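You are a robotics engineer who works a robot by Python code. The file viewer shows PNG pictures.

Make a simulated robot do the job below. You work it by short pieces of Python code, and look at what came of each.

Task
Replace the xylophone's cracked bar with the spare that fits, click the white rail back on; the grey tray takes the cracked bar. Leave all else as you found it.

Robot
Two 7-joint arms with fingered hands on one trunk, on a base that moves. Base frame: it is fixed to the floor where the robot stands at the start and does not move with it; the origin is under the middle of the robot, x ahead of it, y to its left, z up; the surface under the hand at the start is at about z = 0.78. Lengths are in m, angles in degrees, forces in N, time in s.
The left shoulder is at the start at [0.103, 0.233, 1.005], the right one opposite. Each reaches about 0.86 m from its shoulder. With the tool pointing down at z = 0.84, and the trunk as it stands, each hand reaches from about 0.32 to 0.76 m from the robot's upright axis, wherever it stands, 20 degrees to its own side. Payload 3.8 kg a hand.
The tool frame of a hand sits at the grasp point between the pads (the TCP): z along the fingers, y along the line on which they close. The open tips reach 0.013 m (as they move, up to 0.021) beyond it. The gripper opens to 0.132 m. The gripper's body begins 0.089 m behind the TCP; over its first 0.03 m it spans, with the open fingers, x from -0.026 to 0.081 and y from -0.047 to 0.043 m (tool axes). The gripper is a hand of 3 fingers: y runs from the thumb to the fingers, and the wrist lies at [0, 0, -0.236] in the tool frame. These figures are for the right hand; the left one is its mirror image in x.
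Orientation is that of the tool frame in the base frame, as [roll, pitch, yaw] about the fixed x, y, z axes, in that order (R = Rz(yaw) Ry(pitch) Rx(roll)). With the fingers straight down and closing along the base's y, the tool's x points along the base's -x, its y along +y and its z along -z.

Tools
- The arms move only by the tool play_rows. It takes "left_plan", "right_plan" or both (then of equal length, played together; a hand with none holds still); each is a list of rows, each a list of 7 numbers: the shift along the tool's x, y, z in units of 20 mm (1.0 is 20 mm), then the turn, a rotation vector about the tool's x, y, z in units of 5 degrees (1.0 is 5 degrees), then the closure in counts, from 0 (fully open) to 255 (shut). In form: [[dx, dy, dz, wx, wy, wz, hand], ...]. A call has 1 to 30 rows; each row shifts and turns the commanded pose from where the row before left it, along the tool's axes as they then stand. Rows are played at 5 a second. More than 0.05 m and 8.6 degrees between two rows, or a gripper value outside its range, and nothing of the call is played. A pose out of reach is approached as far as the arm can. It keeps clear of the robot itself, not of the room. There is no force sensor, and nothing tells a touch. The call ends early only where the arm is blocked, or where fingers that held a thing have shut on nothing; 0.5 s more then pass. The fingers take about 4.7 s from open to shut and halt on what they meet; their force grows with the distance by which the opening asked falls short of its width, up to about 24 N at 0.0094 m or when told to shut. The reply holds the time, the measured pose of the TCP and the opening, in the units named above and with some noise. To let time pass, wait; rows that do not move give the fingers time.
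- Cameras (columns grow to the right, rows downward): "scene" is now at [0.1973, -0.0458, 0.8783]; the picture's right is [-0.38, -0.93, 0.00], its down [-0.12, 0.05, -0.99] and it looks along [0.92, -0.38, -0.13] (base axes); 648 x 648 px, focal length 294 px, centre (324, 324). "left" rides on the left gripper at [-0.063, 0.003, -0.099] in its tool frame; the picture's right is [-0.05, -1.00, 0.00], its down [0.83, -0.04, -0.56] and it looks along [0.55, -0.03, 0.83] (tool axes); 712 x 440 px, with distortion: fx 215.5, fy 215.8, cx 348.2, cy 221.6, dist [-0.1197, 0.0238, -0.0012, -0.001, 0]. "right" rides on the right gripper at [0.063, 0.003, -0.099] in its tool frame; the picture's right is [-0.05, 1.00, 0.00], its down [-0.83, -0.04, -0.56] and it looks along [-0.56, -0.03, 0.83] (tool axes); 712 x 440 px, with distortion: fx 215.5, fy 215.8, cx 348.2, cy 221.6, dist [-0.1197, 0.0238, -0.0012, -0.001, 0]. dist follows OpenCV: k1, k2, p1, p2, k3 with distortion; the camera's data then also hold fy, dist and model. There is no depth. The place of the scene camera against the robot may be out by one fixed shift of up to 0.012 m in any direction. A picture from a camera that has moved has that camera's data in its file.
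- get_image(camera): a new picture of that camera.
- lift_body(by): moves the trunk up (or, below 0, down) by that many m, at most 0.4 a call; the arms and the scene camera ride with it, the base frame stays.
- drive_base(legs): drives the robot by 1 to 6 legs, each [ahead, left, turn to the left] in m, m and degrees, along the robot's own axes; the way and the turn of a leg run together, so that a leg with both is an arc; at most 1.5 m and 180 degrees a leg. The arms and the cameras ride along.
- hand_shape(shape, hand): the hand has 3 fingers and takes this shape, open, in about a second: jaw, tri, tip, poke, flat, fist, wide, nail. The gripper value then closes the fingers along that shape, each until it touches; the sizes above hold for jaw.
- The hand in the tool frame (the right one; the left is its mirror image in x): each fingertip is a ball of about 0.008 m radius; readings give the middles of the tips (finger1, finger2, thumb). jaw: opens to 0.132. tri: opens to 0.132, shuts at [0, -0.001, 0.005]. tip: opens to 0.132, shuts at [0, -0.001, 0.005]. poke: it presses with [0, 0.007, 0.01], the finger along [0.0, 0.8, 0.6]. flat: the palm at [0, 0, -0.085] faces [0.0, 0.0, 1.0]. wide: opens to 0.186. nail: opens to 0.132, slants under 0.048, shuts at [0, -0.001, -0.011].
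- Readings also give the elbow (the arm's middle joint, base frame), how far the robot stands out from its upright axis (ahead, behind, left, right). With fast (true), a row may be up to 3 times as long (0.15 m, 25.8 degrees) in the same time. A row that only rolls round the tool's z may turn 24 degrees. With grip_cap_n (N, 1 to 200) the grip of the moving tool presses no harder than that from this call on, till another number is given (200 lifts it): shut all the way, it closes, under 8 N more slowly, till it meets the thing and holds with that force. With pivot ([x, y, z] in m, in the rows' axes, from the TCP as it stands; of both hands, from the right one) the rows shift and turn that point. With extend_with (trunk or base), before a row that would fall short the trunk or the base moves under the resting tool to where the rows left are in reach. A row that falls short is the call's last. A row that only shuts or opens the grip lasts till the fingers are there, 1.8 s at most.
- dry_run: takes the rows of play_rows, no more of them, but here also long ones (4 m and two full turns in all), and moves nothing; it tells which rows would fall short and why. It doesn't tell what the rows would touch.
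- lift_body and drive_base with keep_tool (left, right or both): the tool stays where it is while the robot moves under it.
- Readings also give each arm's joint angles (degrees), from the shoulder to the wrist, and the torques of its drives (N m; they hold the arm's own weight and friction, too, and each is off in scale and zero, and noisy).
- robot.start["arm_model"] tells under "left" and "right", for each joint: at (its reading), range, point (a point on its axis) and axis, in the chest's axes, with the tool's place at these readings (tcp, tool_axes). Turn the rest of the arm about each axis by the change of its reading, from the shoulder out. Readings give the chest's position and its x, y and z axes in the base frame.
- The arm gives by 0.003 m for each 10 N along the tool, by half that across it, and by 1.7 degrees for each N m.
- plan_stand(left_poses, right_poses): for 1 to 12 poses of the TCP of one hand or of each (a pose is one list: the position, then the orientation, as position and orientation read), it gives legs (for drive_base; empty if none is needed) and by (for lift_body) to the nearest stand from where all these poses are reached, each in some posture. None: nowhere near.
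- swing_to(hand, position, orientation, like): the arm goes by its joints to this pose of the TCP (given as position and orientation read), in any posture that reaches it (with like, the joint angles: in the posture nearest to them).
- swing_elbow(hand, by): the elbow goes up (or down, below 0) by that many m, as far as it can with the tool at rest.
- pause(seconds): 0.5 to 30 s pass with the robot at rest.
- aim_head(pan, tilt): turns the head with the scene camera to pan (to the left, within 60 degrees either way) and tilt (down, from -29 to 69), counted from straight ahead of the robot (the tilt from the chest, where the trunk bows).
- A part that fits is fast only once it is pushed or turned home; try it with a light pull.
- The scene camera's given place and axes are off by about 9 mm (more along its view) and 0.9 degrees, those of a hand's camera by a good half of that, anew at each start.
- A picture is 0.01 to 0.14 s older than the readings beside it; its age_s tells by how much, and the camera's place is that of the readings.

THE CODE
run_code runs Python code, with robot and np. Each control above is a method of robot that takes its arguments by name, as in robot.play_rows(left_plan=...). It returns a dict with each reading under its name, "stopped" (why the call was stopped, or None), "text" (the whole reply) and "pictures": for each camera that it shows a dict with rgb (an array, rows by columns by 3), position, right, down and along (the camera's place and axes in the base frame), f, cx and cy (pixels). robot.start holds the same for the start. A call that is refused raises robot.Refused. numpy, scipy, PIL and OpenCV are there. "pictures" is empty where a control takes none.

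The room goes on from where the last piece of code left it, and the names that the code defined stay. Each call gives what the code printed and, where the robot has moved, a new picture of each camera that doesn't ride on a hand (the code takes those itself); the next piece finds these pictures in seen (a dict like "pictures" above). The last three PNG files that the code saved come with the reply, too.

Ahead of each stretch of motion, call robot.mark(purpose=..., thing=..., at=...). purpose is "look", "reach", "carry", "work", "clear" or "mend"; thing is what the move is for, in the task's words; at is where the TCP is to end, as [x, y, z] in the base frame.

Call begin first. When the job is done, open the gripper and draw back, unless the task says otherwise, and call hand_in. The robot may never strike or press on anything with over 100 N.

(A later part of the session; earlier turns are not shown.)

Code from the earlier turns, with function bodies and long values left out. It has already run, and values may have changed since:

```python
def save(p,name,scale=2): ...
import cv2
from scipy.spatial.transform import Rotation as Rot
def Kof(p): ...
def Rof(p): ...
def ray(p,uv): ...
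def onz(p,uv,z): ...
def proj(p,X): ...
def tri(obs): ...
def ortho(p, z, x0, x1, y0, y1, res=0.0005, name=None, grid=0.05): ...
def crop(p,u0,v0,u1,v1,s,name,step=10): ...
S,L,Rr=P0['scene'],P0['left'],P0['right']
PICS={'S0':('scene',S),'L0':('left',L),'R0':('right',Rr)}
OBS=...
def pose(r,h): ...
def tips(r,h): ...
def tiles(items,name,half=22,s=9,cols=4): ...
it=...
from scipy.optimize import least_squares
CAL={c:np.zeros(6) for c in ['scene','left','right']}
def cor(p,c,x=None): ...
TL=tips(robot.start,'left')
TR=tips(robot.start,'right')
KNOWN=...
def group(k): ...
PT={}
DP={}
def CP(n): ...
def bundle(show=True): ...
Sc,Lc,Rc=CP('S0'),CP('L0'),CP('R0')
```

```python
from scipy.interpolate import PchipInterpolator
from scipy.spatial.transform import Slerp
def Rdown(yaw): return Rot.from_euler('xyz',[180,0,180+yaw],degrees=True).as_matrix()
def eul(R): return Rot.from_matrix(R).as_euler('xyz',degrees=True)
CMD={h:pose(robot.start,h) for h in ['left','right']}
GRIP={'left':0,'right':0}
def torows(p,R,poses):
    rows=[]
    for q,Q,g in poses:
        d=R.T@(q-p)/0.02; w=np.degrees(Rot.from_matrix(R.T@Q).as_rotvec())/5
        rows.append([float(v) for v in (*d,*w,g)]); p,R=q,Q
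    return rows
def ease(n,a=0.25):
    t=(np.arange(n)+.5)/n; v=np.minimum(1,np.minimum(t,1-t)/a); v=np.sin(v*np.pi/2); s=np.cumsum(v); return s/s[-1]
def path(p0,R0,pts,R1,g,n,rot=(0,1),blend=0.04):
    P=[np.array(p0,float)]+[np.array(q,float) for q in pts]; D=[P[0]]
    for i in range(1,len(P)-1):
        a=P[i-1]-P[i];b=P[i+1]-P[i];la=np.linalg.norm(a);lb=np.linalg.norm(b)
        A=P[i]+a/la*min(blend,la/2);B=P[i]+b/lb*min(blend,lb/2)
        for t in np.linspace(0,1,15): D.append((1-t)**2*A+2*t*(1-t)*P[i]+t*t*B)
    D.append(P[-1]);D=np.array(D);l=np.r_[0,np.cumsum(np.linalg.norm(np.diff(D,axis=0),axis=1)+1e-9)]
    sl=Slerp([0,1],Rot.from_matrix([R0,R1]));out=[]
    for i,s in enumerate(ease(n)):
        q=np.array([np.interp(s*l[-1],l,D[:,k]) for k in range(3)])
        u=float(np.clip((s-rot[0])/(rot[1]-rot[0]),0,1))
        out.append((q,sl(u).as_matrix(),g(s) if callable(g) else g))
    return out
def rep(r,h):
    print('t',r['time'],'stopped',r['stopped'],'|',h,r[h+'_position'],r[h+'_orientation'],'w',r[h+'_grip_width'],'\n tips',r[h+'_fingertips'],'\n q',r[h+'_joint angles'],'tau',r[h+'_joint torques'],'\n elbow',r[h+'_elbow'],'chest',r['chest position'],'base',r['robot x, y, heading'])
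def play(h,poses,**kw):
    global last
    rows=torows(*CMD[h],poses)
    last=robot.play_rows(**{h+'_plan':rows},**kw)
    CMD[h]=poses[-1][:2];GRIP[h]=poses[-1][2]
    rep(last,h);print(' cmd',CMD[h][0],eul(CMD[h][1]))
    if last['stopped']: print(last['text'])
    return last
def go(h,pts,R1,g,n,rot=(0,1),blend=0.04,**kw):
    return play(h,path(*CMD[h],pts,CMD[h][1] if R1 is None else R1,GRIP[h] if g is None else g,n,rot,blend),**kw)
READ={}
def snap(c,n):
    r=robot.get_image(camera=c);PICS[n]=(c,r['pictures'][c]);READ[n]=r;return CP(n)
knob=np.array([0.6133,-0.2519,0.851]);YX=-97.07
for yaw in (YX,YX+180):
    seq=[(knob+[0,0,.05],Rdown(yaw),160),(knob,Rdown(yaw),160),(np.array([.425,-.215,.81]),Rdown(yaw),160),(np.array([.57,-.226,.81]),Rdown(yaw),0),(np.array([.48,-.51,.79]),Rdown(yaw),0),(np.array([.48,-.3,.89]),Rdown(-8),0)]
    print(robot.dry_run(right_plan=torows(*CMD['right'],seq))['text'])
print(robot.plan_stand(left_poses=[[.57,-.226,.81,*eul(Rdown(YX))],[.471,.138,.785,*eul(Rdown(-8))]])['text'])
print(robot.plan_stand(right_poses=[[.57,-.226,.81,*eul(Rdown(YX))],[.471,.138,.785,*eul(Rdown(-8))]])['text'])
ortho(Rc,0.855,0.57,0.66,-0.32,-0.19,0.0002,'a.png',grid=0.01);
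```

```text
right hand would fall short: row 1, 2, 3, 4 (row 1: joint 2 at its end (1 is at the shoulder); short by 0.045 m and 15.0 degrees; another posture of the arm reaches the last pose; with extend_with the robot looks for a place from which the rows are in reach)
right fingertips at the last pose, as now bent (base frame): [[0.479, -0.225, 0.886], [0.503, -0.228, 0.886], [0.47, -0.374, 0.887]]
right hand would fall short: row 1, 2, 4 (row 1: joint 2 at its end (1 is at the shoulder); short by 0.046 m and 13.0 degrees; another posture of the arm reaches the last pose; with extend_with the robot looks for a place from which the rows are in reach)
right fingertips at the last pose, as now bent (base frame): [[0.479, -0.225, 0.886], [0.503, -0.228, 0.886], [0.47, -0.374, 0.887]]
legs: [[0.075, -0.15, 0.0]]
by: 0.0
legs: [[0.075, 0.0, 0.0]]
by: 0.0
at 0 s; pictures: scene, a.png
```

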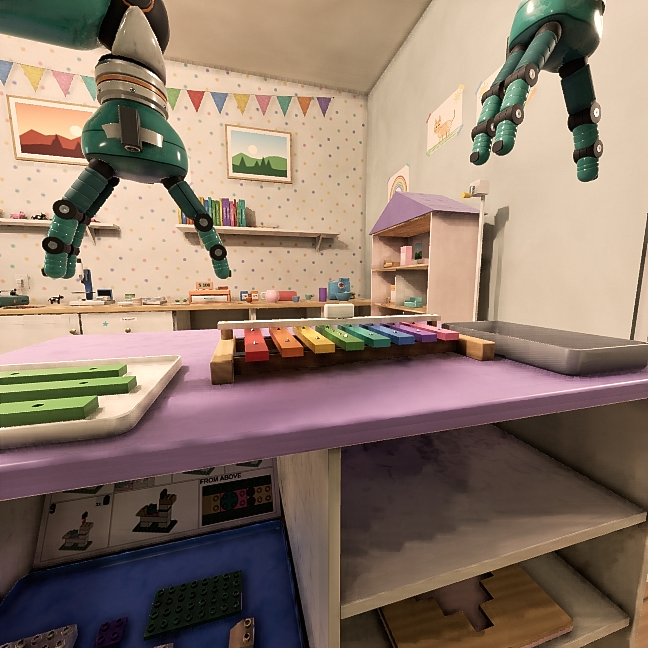

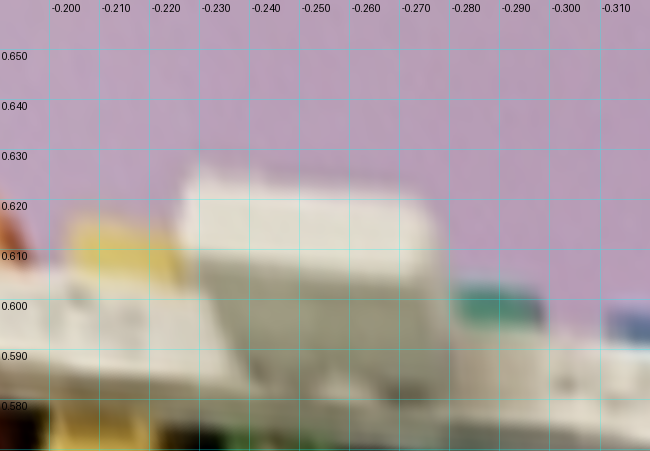

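```python
AM=robot.start['arm_model']
def fk(h,q,cp,cR,full=False):
    m=AM[h];T=np.eye(4);pts=[]
    for i in range(7):
        a=np.array(m['axis'][i]);a=a/np.linalg.norm(a);pt=np.array(m['point'][i])
        pts.append(cp+cR@(T[:3,:3]@pt+T[:3,3]))
        R=cv2.Rodrigues(a*np.radians(q[i]-m['at'][i]))[0];Ti=np.eye(4);Ti[:3,:3]=R;Ti[:3,3]=pt-R@pt;T=T@Ti
    p=cp+cR@(T[:3,:3]@np.array(m['tcp'])+T[:3,3]);R=cR@T[:3,:3]@np.array(m['tool_axes']).T
    return (p,R,np.array(pts)) if full else (p,R)
cp0=np.array(robot.start['chest position']);cR0=np.array(robot.start['chest axes']).T
print(fk('right',AM['right']['at'],cp0,cR0,True))
def ik(h,p,R,q0,cp=cp0,cR=cR0,wm=1e-3):
    rg=np.array(AM[h]['range']);mid=rg.mean(1);hw=(rg[:,1]-rg[:,0])/2
    def f(q):
        a,B=fk(h,q,cp,cR)
        return np.r_[(a-p),0.3*Rot.from_matrix(R.T@B).as_rotvec(),wm*((q-mid)/hw)**5]
    s=least_squares(f,np.clip(q0,rg[:,0]+.1,rg[:,1]-.1),bounds=(rg[:,0],rg[:,1]),max_nfev=80)
    return s.x,np.linalg.norm(s.fun[:6]),np.min(hw-np.abs(s.x-mid))
rng=np.random.default_rng(0)
for nm,p,yaw in [('knob+',knob+[0,0,.05],YX),('spare',np.array([.471,.138,.785]),-8)]:
    for dz in (0,0.1):
        print(nm,dz);seenq=[]
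        rg=np.array(AM['right']['range'])
        for k in range(10):
            q0=np.array(AM['right']['at']) if k==0 else rng.uniform(rg[:,0],rg[:,1])
            q,e,m=ik('right',p,Rdown(yaw),q0,cp0+[0,0,dz])
            if (k==0 or e<0.003) and not any(np.abs(q-s).max()<15 for s in seenq):
                seenq.append(q);print('  ',k,q.round(0),round(e,4),round(m,1),fk('right',q,cp0+[0,0,dz],cR0,True)[2][3])
```

```text
(array([ 0.3662, -0.3566,  1.015 ]), array([[-1.    , -0.    ,  0.0008],
       [-0.0001,  1.    ,  0.0001],
       [-0.0008,  0.0001, -1.    ]]), array([[ 0.0733, -0.1735,  0.9861],
       [ 0.0889, -0.2407,  0.9831],
       [ 0.1001, -0.3283,  1.0224],
       [ 0.1492, -0.5229,  1.1299],
       [ 0.2262, -0.4844,  1.1801],
       [ 0.3661, -0.3566,  1.2513],
       [ 0.3661, -0.3566,  1.1964]]))
knob+ 0
   0 [-44. 147.  90.  72. 107. -92.  41.] 0.0286 0.0 [ 0.3205 -0.4109  1.0998]
   2 [ 147.   -2.  110.   75. -105.  -96.  -34.] 0.0 19.1 [ 0.3729 -0.0782  1.0992]
   7 [ 138.   68.  -94.   75.  -70.   93. -137.] 0.0 22.5 [ 0.3563 -0.4032  1.1143]
knob+ 0.1
   0 [-55. 147.  90.  77. 103. -81.  43.] 0.0271 0.0 [ 0.3263 -0.4198  1.162 ]
   3 [138.  -7. 112.  81.  83.  88. 143.] 0.0 16.2 [ 0.379  -0.0661  1.1419]
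   5 [116.  67. -75.  81.  96. -90.  47.] 0.0 24.7 [ 0.3664 -0.4205  1.1326]
spare 0
   0 [-48. 147.  90. 122.  99. -56.  -0.] 0.2226 0.0 [ 0.3234 -0.414   1.086 ]
   1 [ 158.   13. -123.   77.  -38.   58.  166.] 0.0 5.7 [ 0.3565 -0.1001  1.1616]
spare 0.1
   0 [-62. 147.  90. 123.  85. -51.   1.] 0.2414 0.0 [ 0.3261 -0.4262  1.1373]
   1 [  95.    4.  -47.   74. -131.  109.  172.] 0.0 0.0 [ 0.37   -0.1327  0.9438]
   4 [123.  16. -89.  75.  93. -76.   3.] 0.0 38.6 [ 0.416  -0.1478  1.0898]
at 0 s; pictures: none, as the robot has not moved
```

```python
q=np.array([116,67,-75,81,96,-90,47.])
QS={}
for nm,p,yaw in [('knob+',knob+[0,0,.07],YX),('knob',knob,YX),('park',[.425,-.215,.81],YX),('bar+',[.57,-.226,.88],YX),('bar',[.57,-.226,.805],YX),('grey',[.48,-.51,.785],YX),('mid',[.5,-.1,.88],-50),('spare+',[.471,.138,.87],-8),('spare',[.471,.138,.785],-8)]:
    q,e,m=ik('right',np.array(p),Rdown(yaw),q);QS[nm]=q
    print(nm,q.round(0),round(e,4),round(m,1),fk('right',q,cp0,cR0,True)[2][3])
qa=np.array(AM['right']['at'])
for t in np.linspace(0,1,9):
    p,R,pts=fk('right',qa+(QS['knob+']-qa)*t,cp0,cR0,True);print(p,eul(R).round(0),pts[3])
for pz in ([.471,.138,.785],[.471,.138,.87],[.45,.138,.785],[.57,-.226,.81]):
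    print(pz,robot.plan_stand(right_poses=[[*pz,*eul(Rdown(-8))]])['text'])
```

```text
knob+ [140.  67. -95.  74. 111. -94.  42.] 0.0 20.8 [ 0.3547 -0.3985  1.1248]
knob [132.  68. -93.  79. 107. -88.  45.] 0.0 27.4 [ 0.3599 -0.4106  1.0912]
park [125.  85. -85. 128. 102. -82.  77.] 0.0 15.7 [ 0.2954 -0.4824  1.0802]
bar+ [136.  72. -91.  90. 108. -90.  54.] 0.0 25.2 [ 0.3447 -0.4225  1.1082]
bar [126.  71. -90.  94. 103. -83.  56.] 0.0 32.2 [ 0.3524 -0.4287  1.0724]
grey [100. 107. -76.  94. 104. -80.  18.] 0.0 35.4 [ 0.1862 -0.5394  1.0683]
mid [137.  61. -86. 103. 110. -88.  31.] 0.0 26.8 [ 0.3745 -0.3714  1.1158]
spare+ [141.  22. -83.  74. 109. -89.   0.] 0.0 26.0 [ 0.4024 -0.153   1.1023]
spare [133.  20. -86.  77. 102. -82.   2.] 0.0 32.6 [ 0.4137 -0.1536  1.0546]
[ 0.3662 -0.3566  1.015 ] [ 180.    0. -180.] [ 0.1492 -0.5229  1.1299]
[ 0.3945 -0.3696  0.9963] [172.  -2. 164.] [ 0.1596 -0.5357  1.0974]
[ 0.4266 -0.37    0.9728] [167.  -8. 151.] [ 0.1818 -0.5398  1.0687]
[ 0.4611 -0.3569  0.9482] [166. -15. 139.] [ 0.2129 -0.5347  1.0481]
[ 0.4953 -0.333   0.9261] [170. -20. 128.] [ 0.2492 -0.5205  1.0387]
[ 0.5272 -0.3036  0.9093] [176. -21. 116.] [ 0.2859 -0.4981  1.0422]
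[ 0.5566 -0.276   0.9003] [-179.  -17.  105.] [ 0.3185 -0.469   1.0587]
[ 0.5847 -0.2571  0.9025] [-177.   -9.   94.] [ 0.3425 -0.4351  1.0871]
[ 0.6133 -0.2519  0.921 ] [180.  -0.  83.] [ 0.3547 -0.3985  1.1248]
[0.471, 0.138, 0.785] legs: [[0.075, 0.0, 0.0]]
by: 0.0
[0.471, 0.138, 0.87] legs: [[0.075, 0.075, 0.0]]
by: 0.0
[0.45, 0.138, 0.785] legs: [[0.075, 0.0, 0.0]]
by: 0.0
[0.57, -0.226, 0.81] legs: []
by: 0.0
at 0 s; pictures: scene
```

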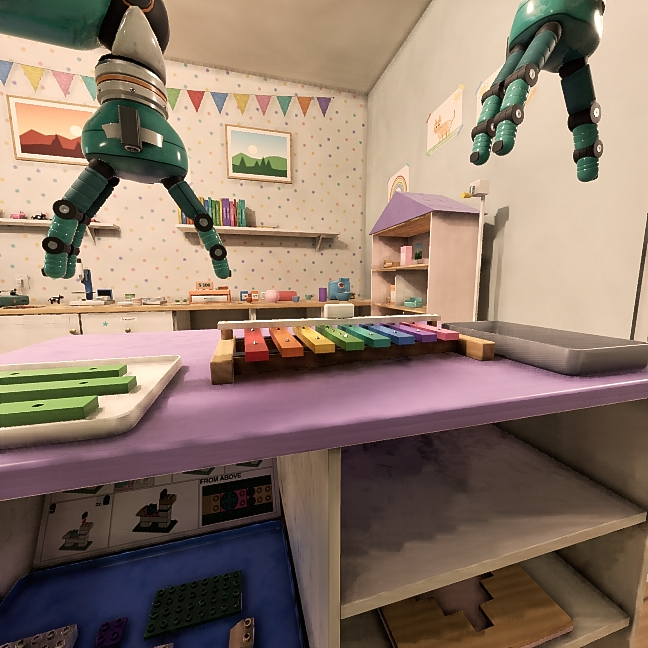

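```python
tgt=np.array([0.6133,-0.2519,0.93])
robot.mark(purpose="reach",thing="white rail",at=[0.6133,-0.2519,0.851])
last=robot.swing_to(hand='right',position=tgt.tolist(),orientation=eul(Rdown(YX)).tolist(),like=[138,67,-92,74,109,-94,42])
rep(last,'right');CMD['right']=(tgt,Rdown(YX))
R1=snap('right','R1');L1=snap('left','L1');S1=snap('scene','S1')
save(R1,'a.png');save(L1,'b.png')
```

```text
t 3.9 stopped None | right [0.6129, -0.252, 0.9295] [-179.8, 0.2, 82.8] w 0.1319 
 tips [[0.0119, 0.074, 0.0048], [-0.0122, 0.0737, 0.0051], [0.0001, -0.0751, 0.0038]] 
 q [136.6, 66.9, -86.9, 72.3, 107.3, -98.6, 42.7] tau [15.7, 0.12, 6.3, -2.53, 0.09, -0.08, -0.41] 
 elbow [0.3609, -0.3968, 1.1121] chest [0.0563, 0.0004, 0.9973] base [0.0003, -0.0038, 0.1]
at 4 s; pictures: scene, a.png, b.png
```

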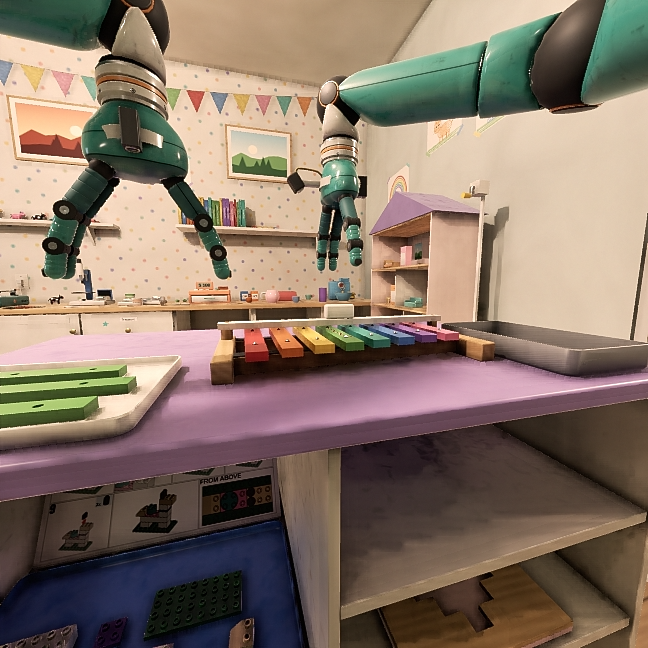

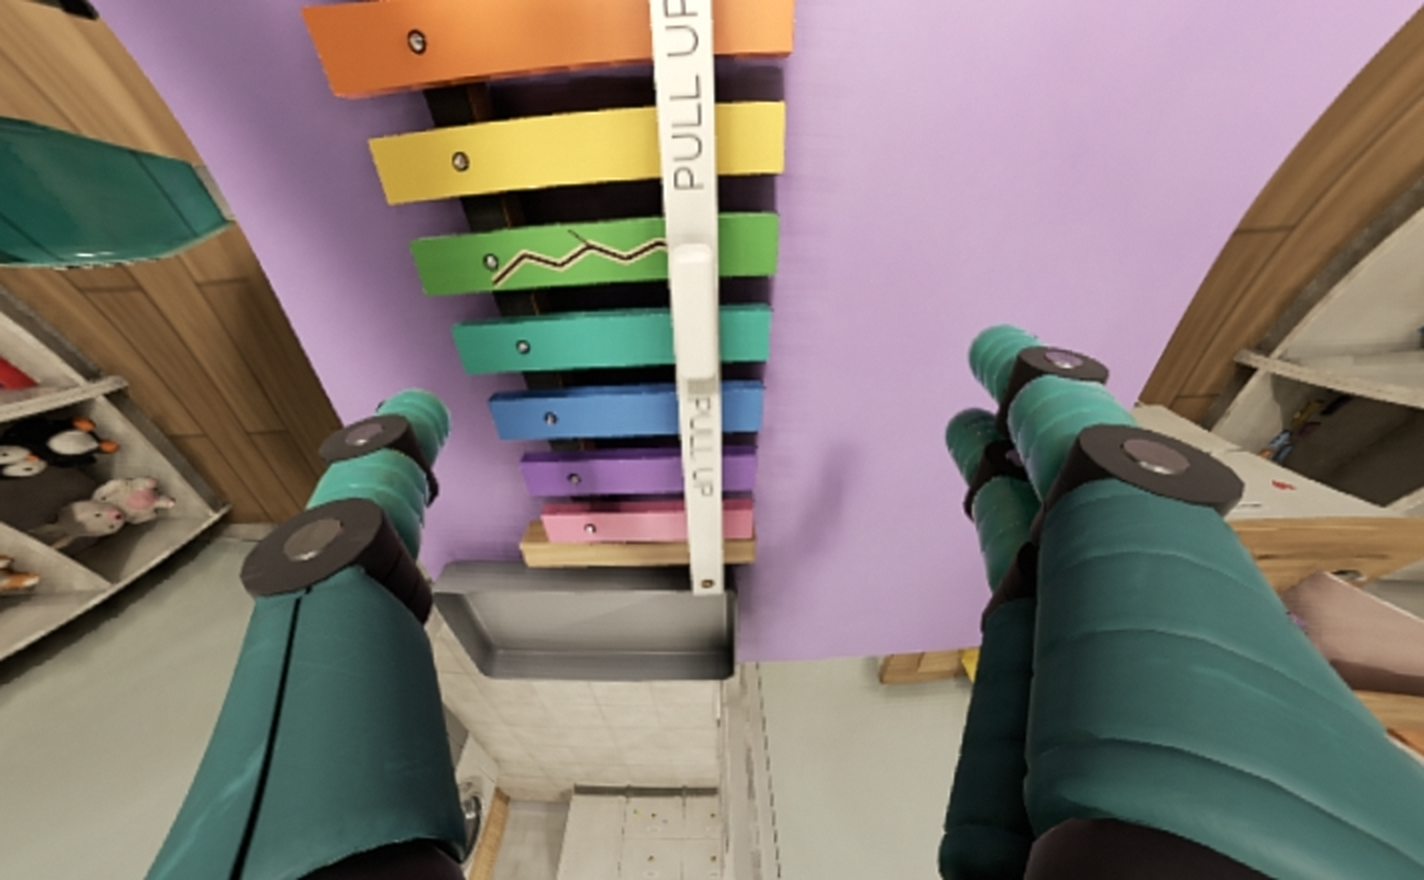

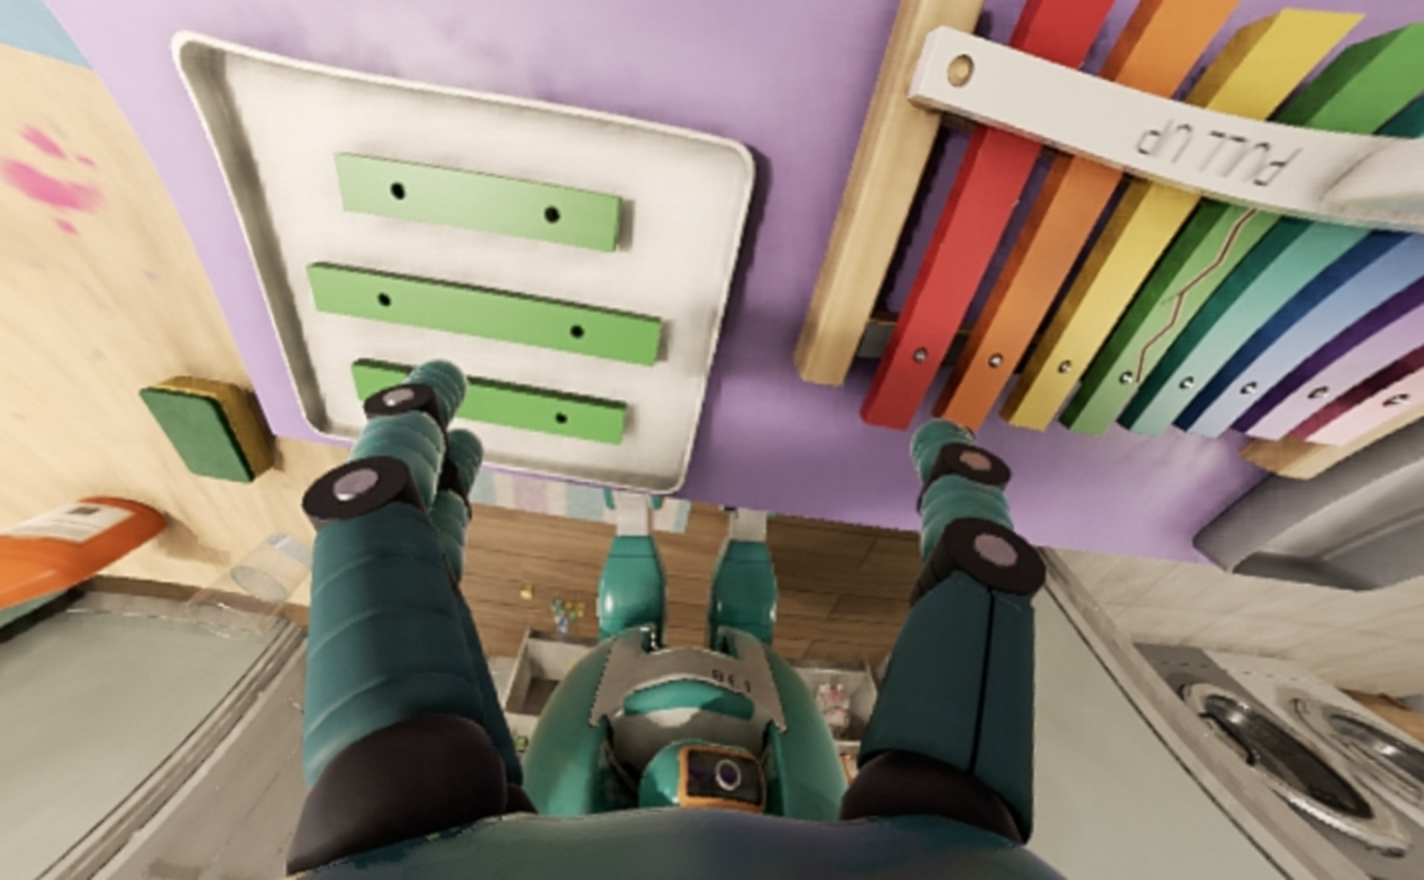

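```python
ks=['ora_n','yel_n','gre_n','tea_n','blu_n','pur_n','pin_n','postR','yel_nl','yel_nr','gre_nl','gre_nr','pin_nl','pin_nr']
it=[]
for k in ks:
    uv=proj(R1,PT[k]);print(k,uv.round(1));it.append((R1,uv,[uv]))
it+= [(R1,(389,107),[]),(R1,(388,136),[])]
for t in tips(READ['S1'],'right'):
    uv=proj(S1,t);it.append((S1,uv,[(*uv,0.008*S1['f']/((t-S1['position'])@S1['along']))]));print(uv)
tiles(it,'a.png',half=10,s=15,cols=5)
ortho(R1,0.855,0.57,0.66,-0.32,-0.19,0.00015,'b.png',grid=0.01);
ortho(R1,0.8175,0.45,0.70,-0.47,-0.1,0.0003,'c.png',grid=0.05);
```

```text
ora_n [212.5  12.9]
yel_n [234.6  75.2]
gre_n [249.7 126.9]
tea_n [265.6 170. ]
blu_n [279.1 206. ]
pur_n [290.5 236. ]
pin_n [298.4 261. ]
postR [358.1 288.7]
yel_nl [187.   63.9]
yel_nr [198.3  97.5]
gre_nl [208.  116.1]
gre_nr [217.5 144.4]
pin_nl [273.  253.8]
pin_nr [278.5 268. ]
Traceback (most recent call last):
  File "code13", line 7, in <module>
    for t in tips(READ['S1'],'right'):
             ~~~~^^^^^^^^^^^^^^^^^^^^
  File "code5", line 5, in tips
    p,R=pose(r,h); return p+np.array(r[h+'_fingertips'])@R.T
        ~~~~^^^^^
  File "code5", line 3, in pose
    return np.array(r[h+'_position'],float),Rot.from_euler('xyz',r[h+'_orientation'],degrees=True).as_matrix()
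                    ~^^^^^^^^^^^^^^^
KeyError: 'right_position'
at 4 s; pictures: none, as the robot has not moved
```

```python
def snap(c,n):
    r=robot.get_image(camera=c);PICS[n]=(c,r['pictures'][c]);READ[n]=last;return CP(n)
for t in tips(last,'right'):
    uv=proj(S1,t);it.append((S1,uv,[(*uv,0.008*S1['f']/((t-S1['position'])@S1['along']))]));print(uv)
tiles(it,'a.png',half=12,s=13,cols=5)
ortho(R1,0.855,0.57,0.66,-0.32,-0.19,0.00015,'b.png',grid=0.01);
ortho(R1,0.8175,0.45,0.70,-0.47,-0.1,0.0003,'c.png',grid=0.05);
for n,r in (('R0',robot.start),('R1',last)):
    p,R=pose(r,'right');q=PICS[n][1];print(R.T@(q['position']-p),Rof(q)@R)
```

```text
[320.8178 265.195 ]
[333.0402 265.4612]
[355.5746 258.4192]
[ 0.0639  0.0043 -0.0993] [[-0.0519  0.9987 -0.0011]
 [-0.831  -0.0438 -0.5545]
 [-0.5537 -0.0278  0.8322]]
[ 0.0616  0.002  -0.0993] [[-0.0529  0.9986 -0.0009]
 [-0.8318 -0.0446 -0.5532]
 [-0.5525 -0.0285  0.833 ]]
at 4 s; pictures: a.png, b.png, c.png
```

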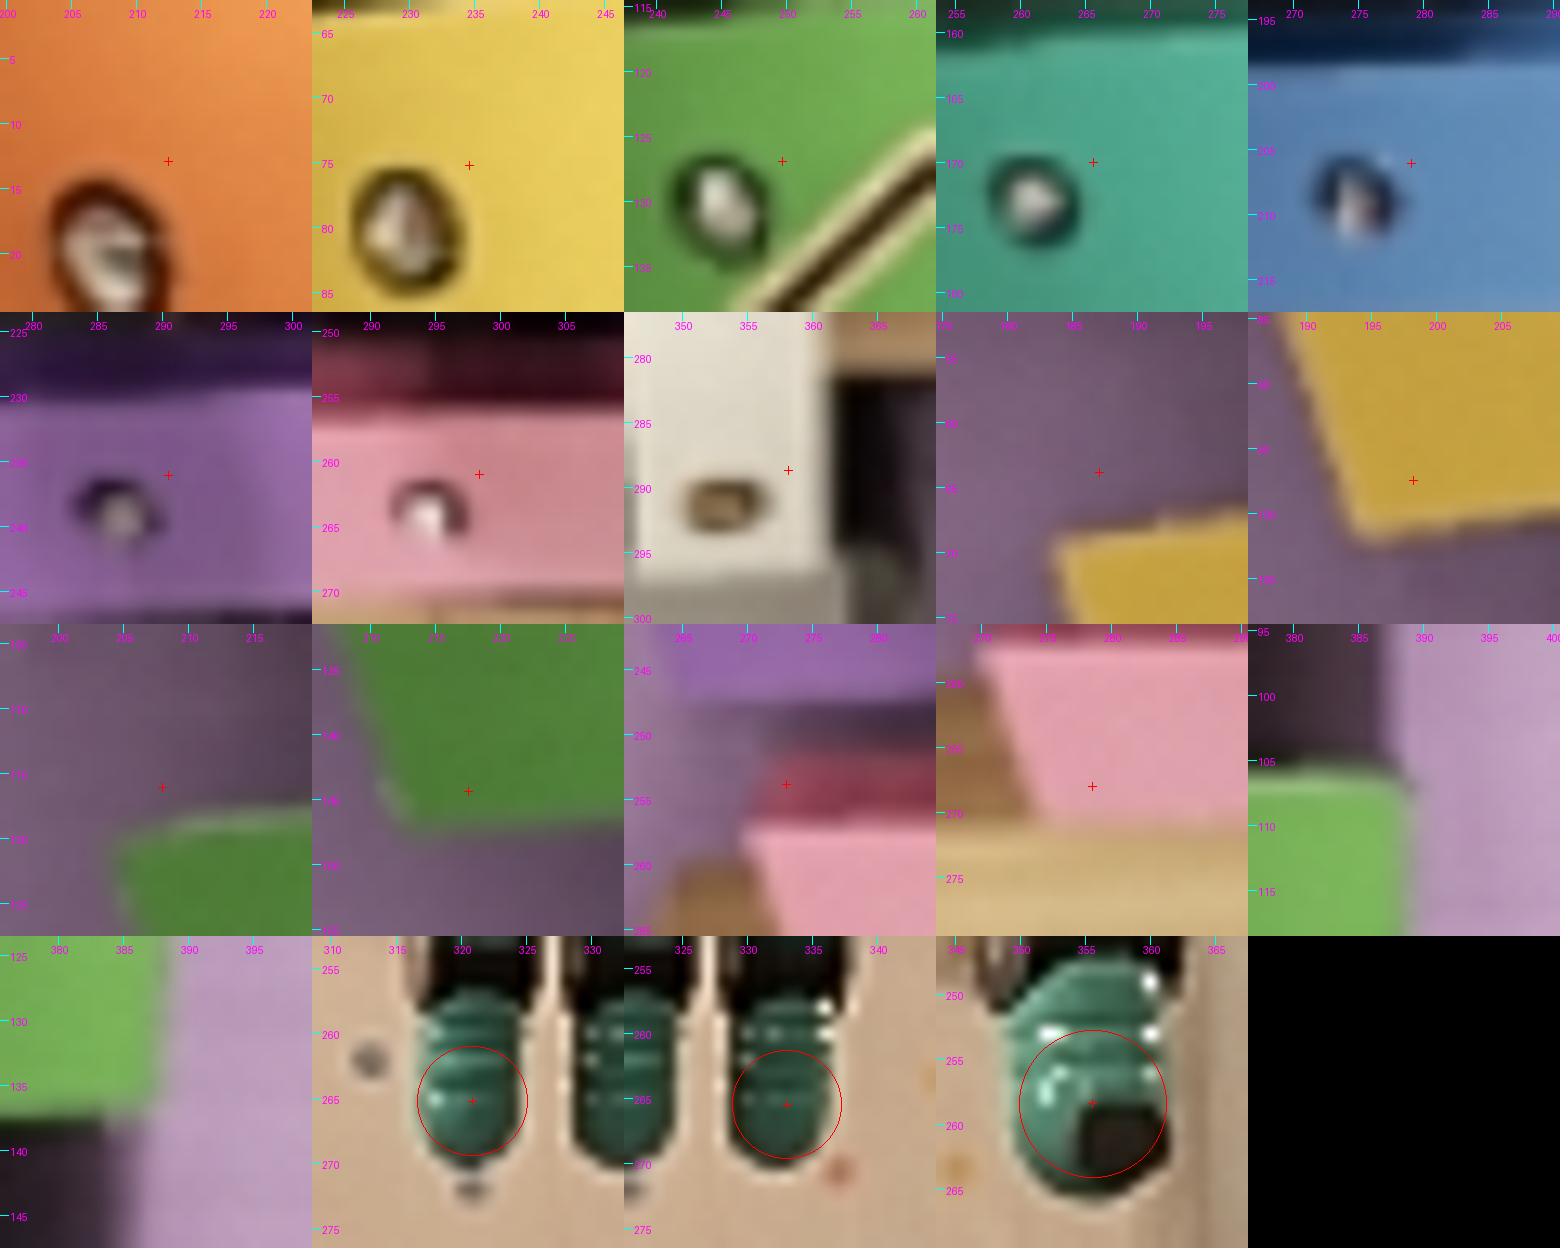

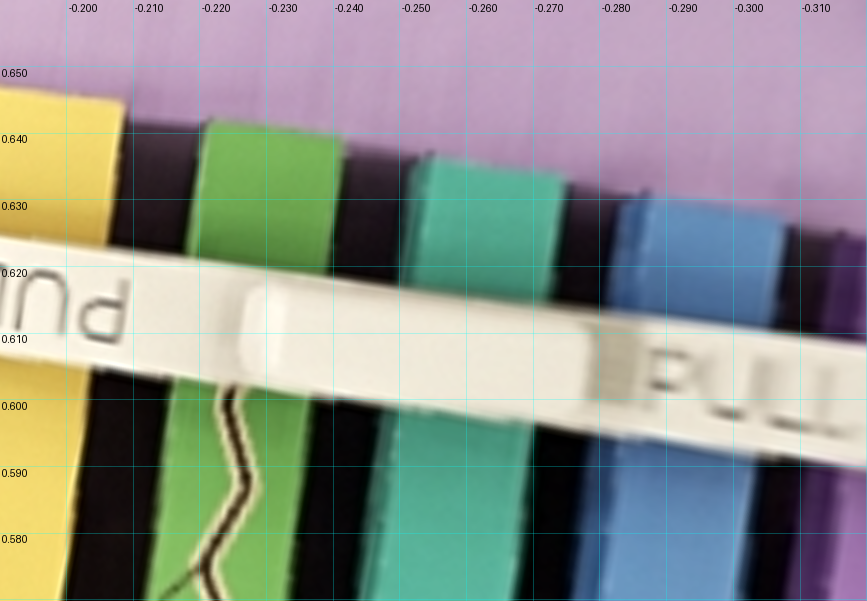

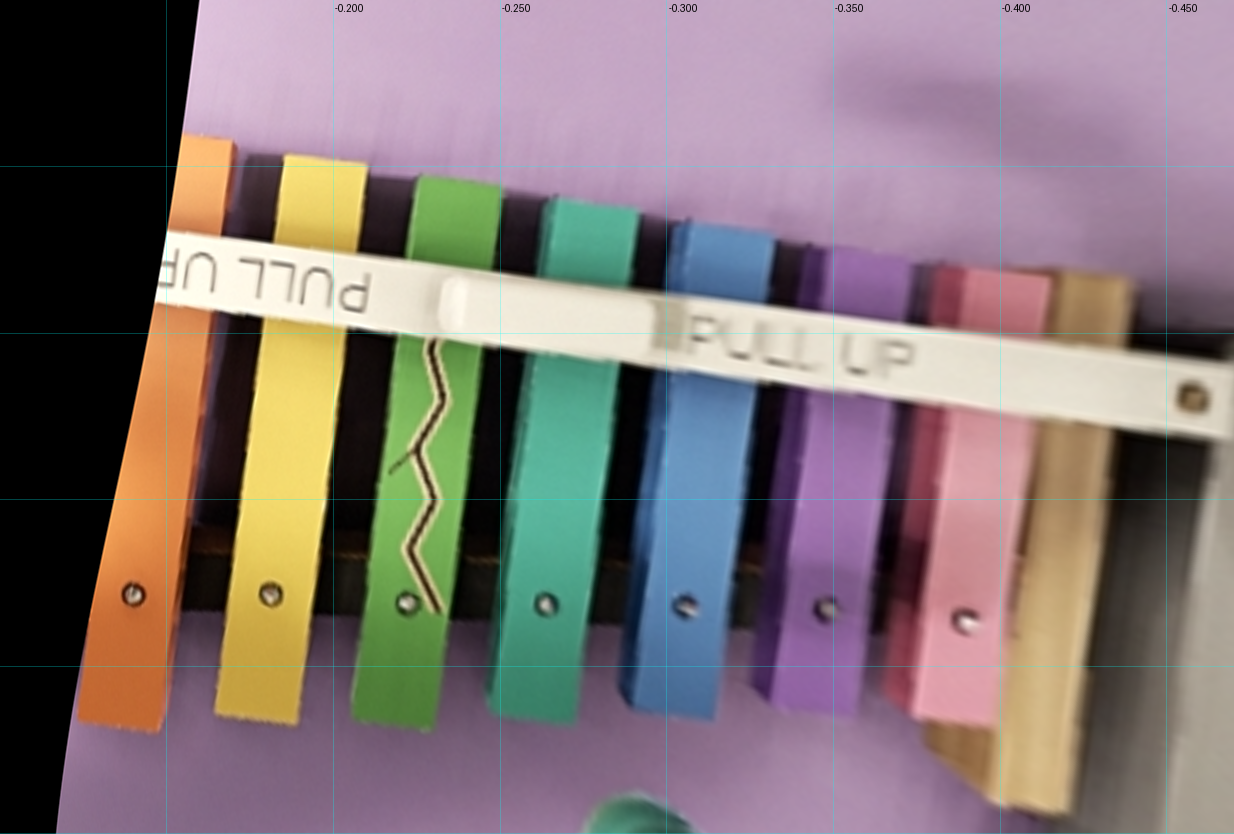

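```python
for i in range(4):
    q=robot.get_image(camera='right')['pictures']['right'];print(q['position'],q['right'],q['along'])
new=dict(ora_n=(208,20.6),yel_n=(229.8,80.3),gre_n=(244.9,130.7),tea_n=(261.1,173.1),blu_n=(274.9,208.6),pur_n=(286.6,238.7),pin_n=(294.6,263.7),postR=(353.3,291.4),
 yel_nl=(183.6,69.3),yel_nr=(194.2,102.2),gre_nl=(204.2,120.2),gre_nr=(213,147.5),pin_nl=(269.6,257.3),pin_nr=(274.4,271))
for k,v in new.items(): OBS[k]['R1']=v
OBS['gre_fl']={'R1':(389,106.5)};OBS['gre_fr']={'R1':(387.7,136.6)}
OBS['yel_fl']={'R1':(392.3,50.3),'L0':(641.5,4.2)};OBS['yel_fr']={'R1':(391,86),'L0':(682.3,6.8)}
T1=tips(last,'right')
KNOWN+=[('S1',T1[0],(320.6,266),.7),('S1',T1[1],(332.5,266.2),.7),('S1',T1[2],(355.2,259.6),.7),('R1',T1[0],(503,180),1),('R1',T1[1],(489,219),1),('R1',T1[2],(207,210.7),1)]
bundle()
```

```text
[ 0.623  -0.1908  1.0286] [ 0.9841 -0.1777 -0.0024] [-0.1008 -0.5471 -0.831 ]
[ 0.623  -0.1908  1.0286] [ 0.9841 -0.1777 -0.0024] [-0.1008 -0.5471 -0.831 ]
[ 0.623  -0.1908  1.0286] [ 0.9841 -0.1777 -0.0024] [-0.1008 -0.5471 -0.831 ]
[ 0.623  -0.1908  1.0286] [ 0.9841 -0.1777 -0.0024] [-0.1008 -0.5471 -0.831 ]
scene [  4.8502  -9.953  -38.8913] [-0.6724  0.4015  0.1745]
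left [-0.1291 -3.5158 -4.8684] [-0.0975 -0.5891 -0.1191]
right [-1.4214  2.9356 16.2395] [ 0.0652  0.1473 -0.2808]
planes [0.8176 0.793  0.833 ]
S0 rms 0.23 []
L0 rms 0.18 []
R0 rms 0.23 []
R1 rms 0.2 []
known S0 [-2.  -0.1]
known S0 [-1.3  0.6]
known S0 [-1.8  0.9]
known L0 [-0.6 -1.8]
known R0 [-1.5 -1.3]
known R0 [-2.6  1.1]
known R0 [-1.3  2.2]
known R1 [ 1.2 -2.9]
red_n [ 0.525  -0.0951  0.8177]
ora_n [ 0.5251 -0.137   0.8176]
yel_n [ 0.5253 -0.1784  0.8176]
gre_n [ 0.5223 -0.2196  0.8177]
tea_n [ 0.5222 -0.261   0.8177]
blu_n [ 0.5216 -0.3022  0.8177]
pur_n [ 0.5206 -0.3436  0.8177]
pin_n [ 0.5173 -0.3844  0.8177]
red_nl [ 0.4843 -0.0773  0.8177]
red_nr [ 0.4815 -0.1026  0.8176]
yel_nl [ 0.4895 -0.1613  0.8176]
yel_nr [ 0.4863 -0.1864  0.8175]
gre_nl [ 0.4882 -0.2024  0.8177]
gre_nr [ 0.4849 -0.2274  0.8175]
pin_nl [ 0.4889 -0.3676  0.8177]
pin_nr [ 0.4863 -0.3931  0.8177]
sA_r [0.5746 0.0851 0.793 ]
sA_l [0.5853 0.1591 0.793 ]
sB_r [0.5176 0.0776 0.7931]
sC_r [0.4641 0.0924 0.7932]
sC_nr [0.4463 0.057  0.7931]
sB_nr [0.4997 0.0365 0.793 ]
sA_nr [0.5583 0.0565 0.7929]
postL [ 0.6344 -0.0707  0.833 ]
postR [ 0.5865 -0.4323  0.833 ]
sB_l [0.5328 0.1824 0.7931]
sC_l [0.4774 0.1835 0.793 ]
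sC_fl [0.494  0.2176 0.7931]
sC_fr [0.471  0.0539 0.7932]
sC_nl [0.4699 0.2213 0.793 ]
sB_nl [0.5267 0.2259 0.793 ]
sB_fl [0.5505 0.2226 0.793 ]
sB_fr [0.5239 0.0335 0.7929]
sA_fr [0.5823 0.053  0.793 ]
sA_fl [0.6017 0.1865 0.793 ]
sA_nl [0.5772 0.1903 0.793 ]
gre_fl [ 0.6508 -0.2233  0.8176]
gre_fr [ 0.6475 -0.2481  0.8176]
yel_fl [ 0.6573 -0.1828  0.8175]
yel_fr [ 0.6541 -0.2079  0.8177]
at 4 s; pictures: none, as the robot has not moved
```

```python
def orth(R): U,_,Vt=np.linalg.svd(R); return U@Vt
Mr=orth(np.array([[-0.0524,0.9986,-0.001],[-0.8314,-0.0442,-0.5538],[-0.5531,-0.0282,0.8326]]))
pl,Rl=pose(robot.start,'left');Ml=orth(Rof(L)@Rl)
MOUNT={'right':dict(Rr,position=np.array([0.063,0.003,-0.0992]),right=Mr[0],down=Mr[1],along=Mr[2]),'left':dict(L,position=np.array([-0.063,0.003,-0.0992]),right=Ml[0],down=Ml[1],along=Ml[2])}
def toolof(n,dp=None):
    c,p=PICS[n];q=cor(p,c,DP.get(n,np.zeros(6)) if dp is None else dp);m=MOUNT[c]
    R=Rof(q).T@Rof(m);return q['position']-R@m['position'],R
def TC(n):
    c,p=PICS[n];q=cor(MOUNT[c],c);q['rgb']=p['rgb'];return q
tl=np.array(robot.start['left_fingertips']);tr=np.array(robot.start['right_fingertips'])
TIPOBS=[('left',tl[0],(218.2,194),1),('left',tl[1],(228,226.5),1),('left',tl[2],(469,222.5),1),('right',tr[0],(503,180),1),('right',tr[1],(489,219),1),('right',tr[2],(207,210.7),1)]
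KNOWN=[k for k in KNOWN if k[0][0]=='S']
def bundle(show=True):
    keys=list(OBS); cams=list(CAL); pn=[n for n in PICS if any(n in o for o in OBS.values()) or any(k[0]==n for k in KNOWN)]
    x0=[np.concatenate([CAL[c] for c in cams]),[0.8175,0.793,0.833],np.zeros(6*len(pn))]
    for k in keys:
        if k not in PT:
            o=OBS[k]
            if len(o)>1 and group(k) is None: PT[k]=tri([(CP(n),np.array(uv)) for n,uv in o.items()])[0]
            else:
                n,uv=list(o.items())[0]; PT[k]=onz(CP(n),uv,[0.8175,0.793,0.833][group(k)])
        x0.append(PT[k])
    x0=np.concatenate(x0); off=21+6*len(pn)
    idx={n:[i for i,k in enumerate(keys) if n in OBS[k]] for n in pn}
    uvs={n:np.array([OBS[keys[i]][n] for i in idx[n]]) for n in pn}
    sg=np.array([[.0001]*3+[.0003]*3 if n[0]=='S' else [.0007]*3+[.0015]*3 for n in pn])
    def res(x,det=False):
        cal={c:x[6*i:6*i+6] for i,c in enumerate(cams)}; zs=x[18:21]; X=x[off:].reshape(-1,3); dp=x[21:off].reshape(-1,6)
        Q={n:cor(PICS[n][1],PICS[n][0],cal[PICS[n][0]]+dp[j]) for j,n in enumerate(pn)}
        r=[(dp/sg).ravel()]
        for c in cams: r.append(cal[c]/(np.array([.012,.012,.025,.02,.02,.02])*(1 if c=='scene' else .6)))
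        for n in pn:
            if idx[n]:
                e=proj(Q[n],X[idx[n]])-uvs[n]; r.append(e.ravel()/0.35)
                if det: print(n,'rms',np.sqrt((e**2).mean()).round(2),(DP[n][:3]*1000).round(1),[(keys[i],e[j].round(1).tolist()) for j,i in enumerate(idx[n]) if np.abs(e[j]).max()>1.0])
        for n,Xk,uv,s in KNOWN:
            e=proj(Q[n],Xk)-uv; r.append(e/s)
            if det and np.abs(e).max()>1.2: print('known',n,e.round(1))
        MM={c:cor(MOUNT[c],c,cal[c]) for c in MOUNT}
        for c,Xk,uv,s in TIPOBS:
            e=proj(MM[c],Xk)-uv; r.append(e/s)
            if det: print('tip',c,e.round(1))
        r.append([(X[i,2]-zs[group(k)])/0.0003 for i,k in enumerate(keys) if group(k) is not None])
        return np.concatenate(r)
    s=least_squares(res,x0,loss='soft_l1',f_scale=2,x_scale=0.001)
    for i,c in enumerate(cams): CAL[c]=s.x[6*i:6*i+6]; print(c,CAL[c][:3]*1000,np.degrees(CAL[c][3:]))
    for j,n in enumerate(pn): DP[n]=s.x[21+6*j:27+6*j]
    print('planes',s.x[18:21]); res(s.x,True)
    for i,k in enumerate(keys):
        PT[k]=s.x[off+3*i:off+3+3*i]
        if show: print(k,PT[k])
bundle(False)
print(toolof('R1')[0],eul(toolof('R1')[1]),PT['postL'],PT['postR'],(PT['postL']+PT['postR'])/2)
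p,R=toolof('R1')
for k in ('postL','postR'): print(k,R.T@(PT[k]-p))
ortho(CP('R1'),0.855,0.57,0.66,-0.32,-0.19,0.00015,'b.png',grid=0.01);
```

```text
scene [  5.2089  -9.6838 -38.2597] [-0.612   0.3357  0.1901]
left [ 1.2908 -1.8034 -4.1824] [ 0.1583 -0.3969 -0.2044]
right [-1.2329  3.5203 16.2607] [ 0.1757  0.0592 -0.4027]
planes [0.8183 0.7938 0.8337]
S0 rms 0.19 [-0.  0.  0.] []
L0 rms 0.17 [-1.6  0.1  0.4] []
R0 rms 0.21 [0.5 0.9 0.5] []
R1 rms 0.18 [ 0.4 -0.9 -0.3] []
known S0 [-2.1  0.3]
known S0 [-1.5  0.9]
tip left [-0.3 -1.5]
tip left [0.8 0.7]
tip left [1.1 0.5]
tip right [ 0.2 -2.1]
tip right [-0.9  0.6]
tip right [-0.5  1.1]
[ 0.6124 -0.2522  0.9292] [-179.8304    0.0668   82.76  ] [ 0.6332 -0.0706  0.8337] [ 0.5864 -0.4308  0.8337] [ 0.6098 -0.2507  0.8337]
postL [ 0.1829 -0.0019  0.0953]
postR [-0.1804 -0.003   0.0958]
at 4 s; pictures: b.png
```

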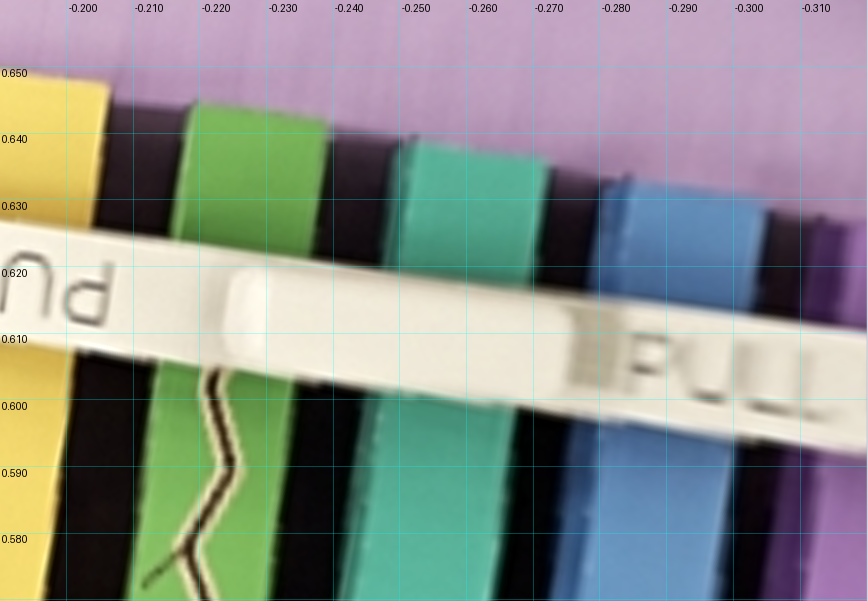

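```python
YR=-97.3;KG=np.array([0.6105,-0.2503,0.853])
go('right',[KG],Rdown(YR),180,16,rot=(0,.7))
R2=snap('right','R2');S2=snap('scene','S2')
save(R2,'a.png');crop(S2,290,250,400,350,10,'b.png')
print(toolof('R2')[0],eul(toolof('R2')[1]))
```

```text
t 7.4 stopped None | right [0.611, -0.2515, 0.8547] [-179.8, 0.2, 82.8] w 0.0375 
 tips [[0.0121, 0.0266, 0.0057], [-0.0119, 0.028, 0.0047], [-0.0004, -0.0292, 0.0039]] 
 q [128.5, 68.5, -86.7, 79.4, 104.2, -90.4, 45.7] tau [14.93, 2.27, 6.54, -1.93, 0.07, 0.03, -0.37] 
 elbow [0.364, -0.4125, 1.0809] chest [0.0564, 0.0004, 0.9973] base [0.0003, -0.0038, 0.1]
 cmd [ 0.6105 -0.2503  0.853 ] [180.    0.   82.7]
[ 0.609  -0.2526  0.8525] [-179.7807    0.1636   82.782 ]
at 7 s; pictures: scene, a.png, b.png
```

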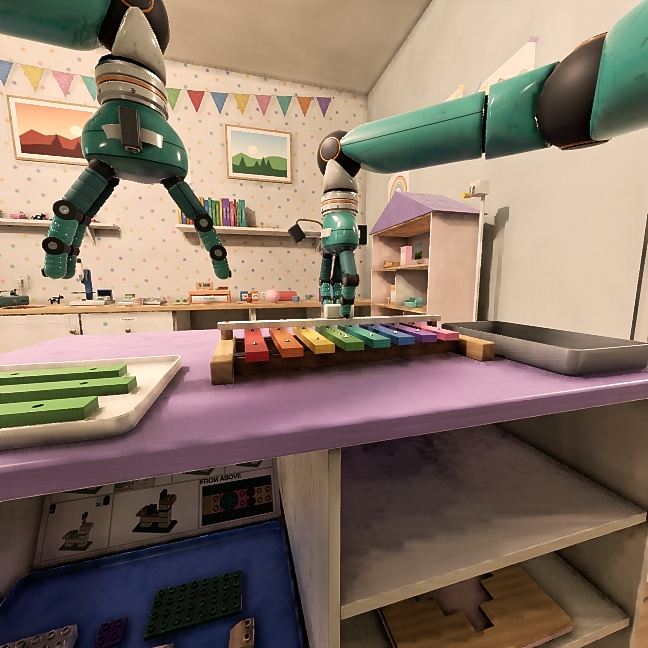

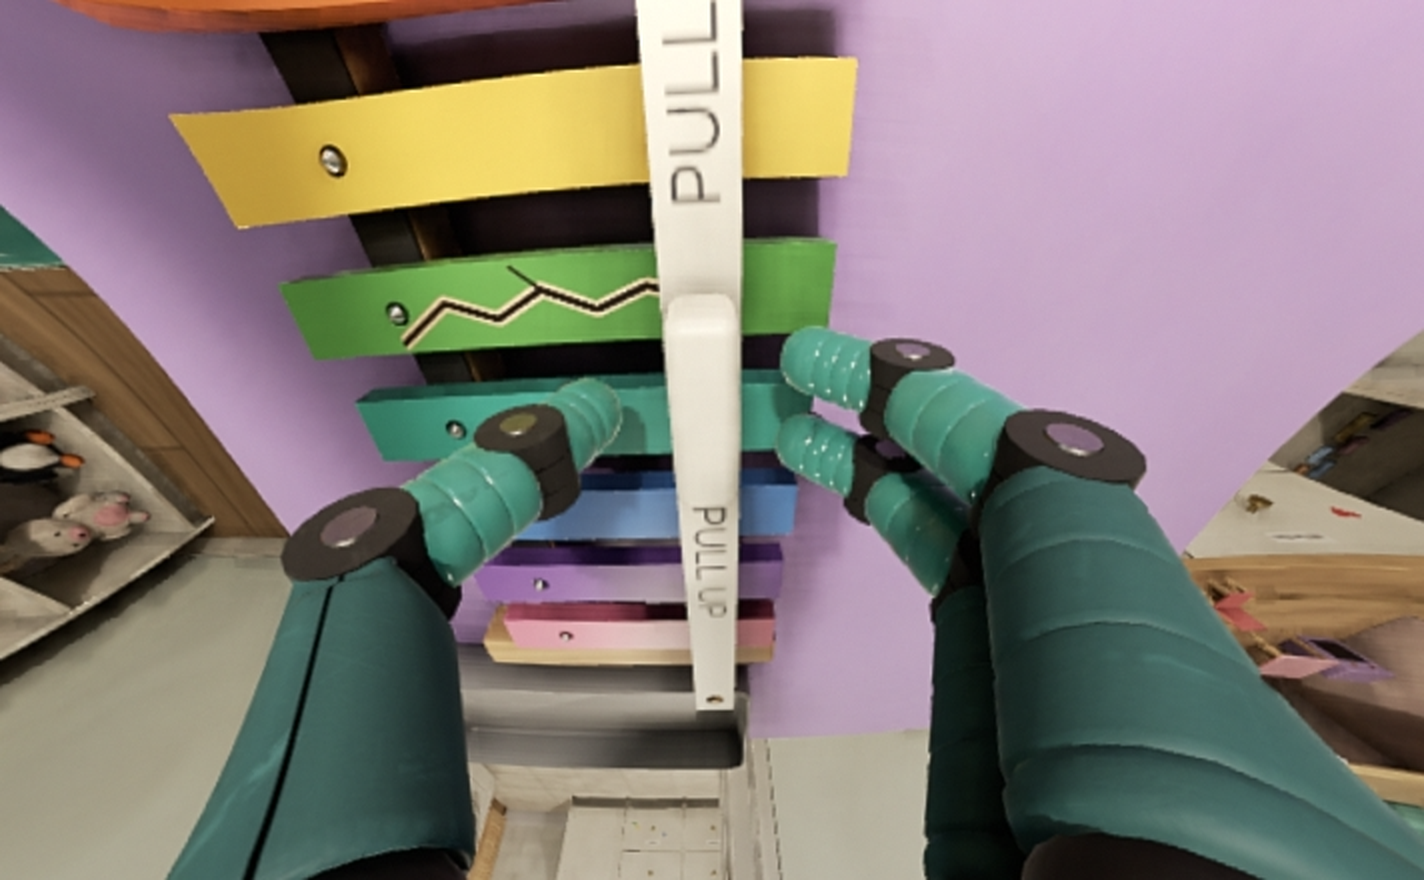

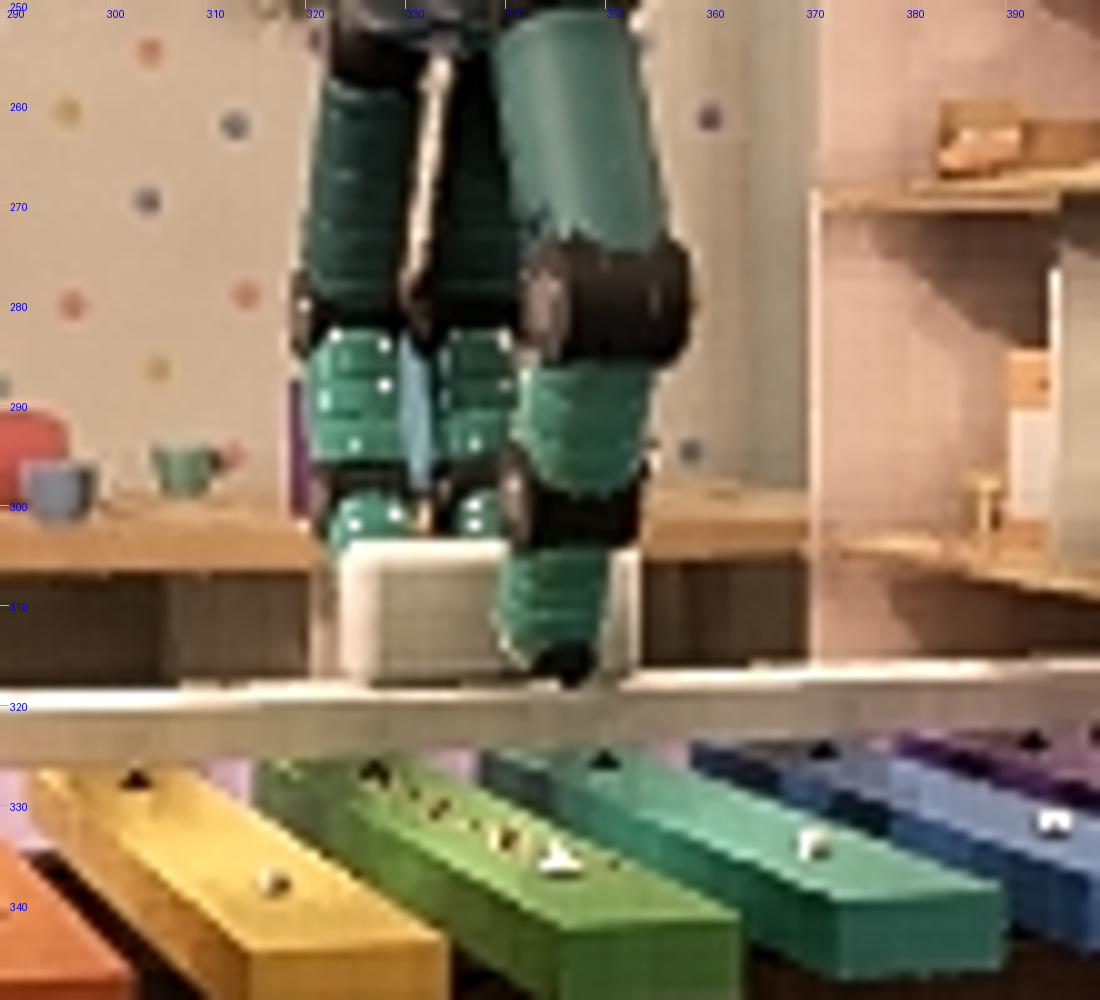

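```python
new=dict(yel_n=(166.5,79.8),gre_n=(198.3,156.3),tea_n=(227.7,214.2),pur_n=(270.3,291.3),pin_n=(282.8,317.6),postR=(356.8,349.2),
 yel_nl=(84,57.3),yel_nr=(119.3,113.8),gre_nl=(139.8,142.8),gre_nr=(157.3,179.8),gre_fl=(417.8,120.8),yel_fl=(428.3,28.5),yel_fr=(424,87.5))
tiles([(R2,v,[v]) for v in new.values()]+[(R2,(408,180),[(407.5,180,17)]),(R2,(403,222),[(402.8,222,14.5)])],'a.png',half=18,s=9,cols=5)
for k,v in new.items(): OBS[k]['R2']=v
bundle(False)
p,R=toolof('R2');print(p,eul(R))
for k in ('postL','postR'): print(k,PT[k],R.T@(PT[k]-p))
```

```text
scene [  5.3251  -9.8289 -38.3029] [-0.6327  0.3391  0.1841]
left [ 1.3786 -1.7901 -4.2532] [ 0.1665 -0.4185 -0.1829]
right [-1.253   3.4448 16.2087] [ 0.2004  0.0507 -0.3689]
planes [0.8183 0.7937 0.8337]
S0 rms 0.2 [0. 0. 0.] []
L0 rms 0.18 [-1.5  0.1  0.3] []
R0 rms 0.23 [0.4 1.  0.6] []
R1 rms 0.21 [ 0.4 -0.6 -0. ] []
R2 rms 0.23 [ 0.  -0.7 -0.4] []
known S0 [-2.3  0.3]
known S0 [-1.6  1. ]
tip left [-0.3 -1.4]
tip left [0.9 0.8]
tip left [1.  0.5]
tip right [ 0.2 -1.9]
tip right [-0.9  0.7]
tip right [-0.3  1.5]
[ 0.6091 -0.2517  0.8525] [-179.7753    0.1391   82.7778]
postL [ 0.6334 -0.0708  0.8337] [0.1826 0.0014 0.0183]
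postR [ 0.5859 -0.4308  0.8336] [-0.1805 -0.0004  0.0193]
at 7 s; pictures: a.png
```

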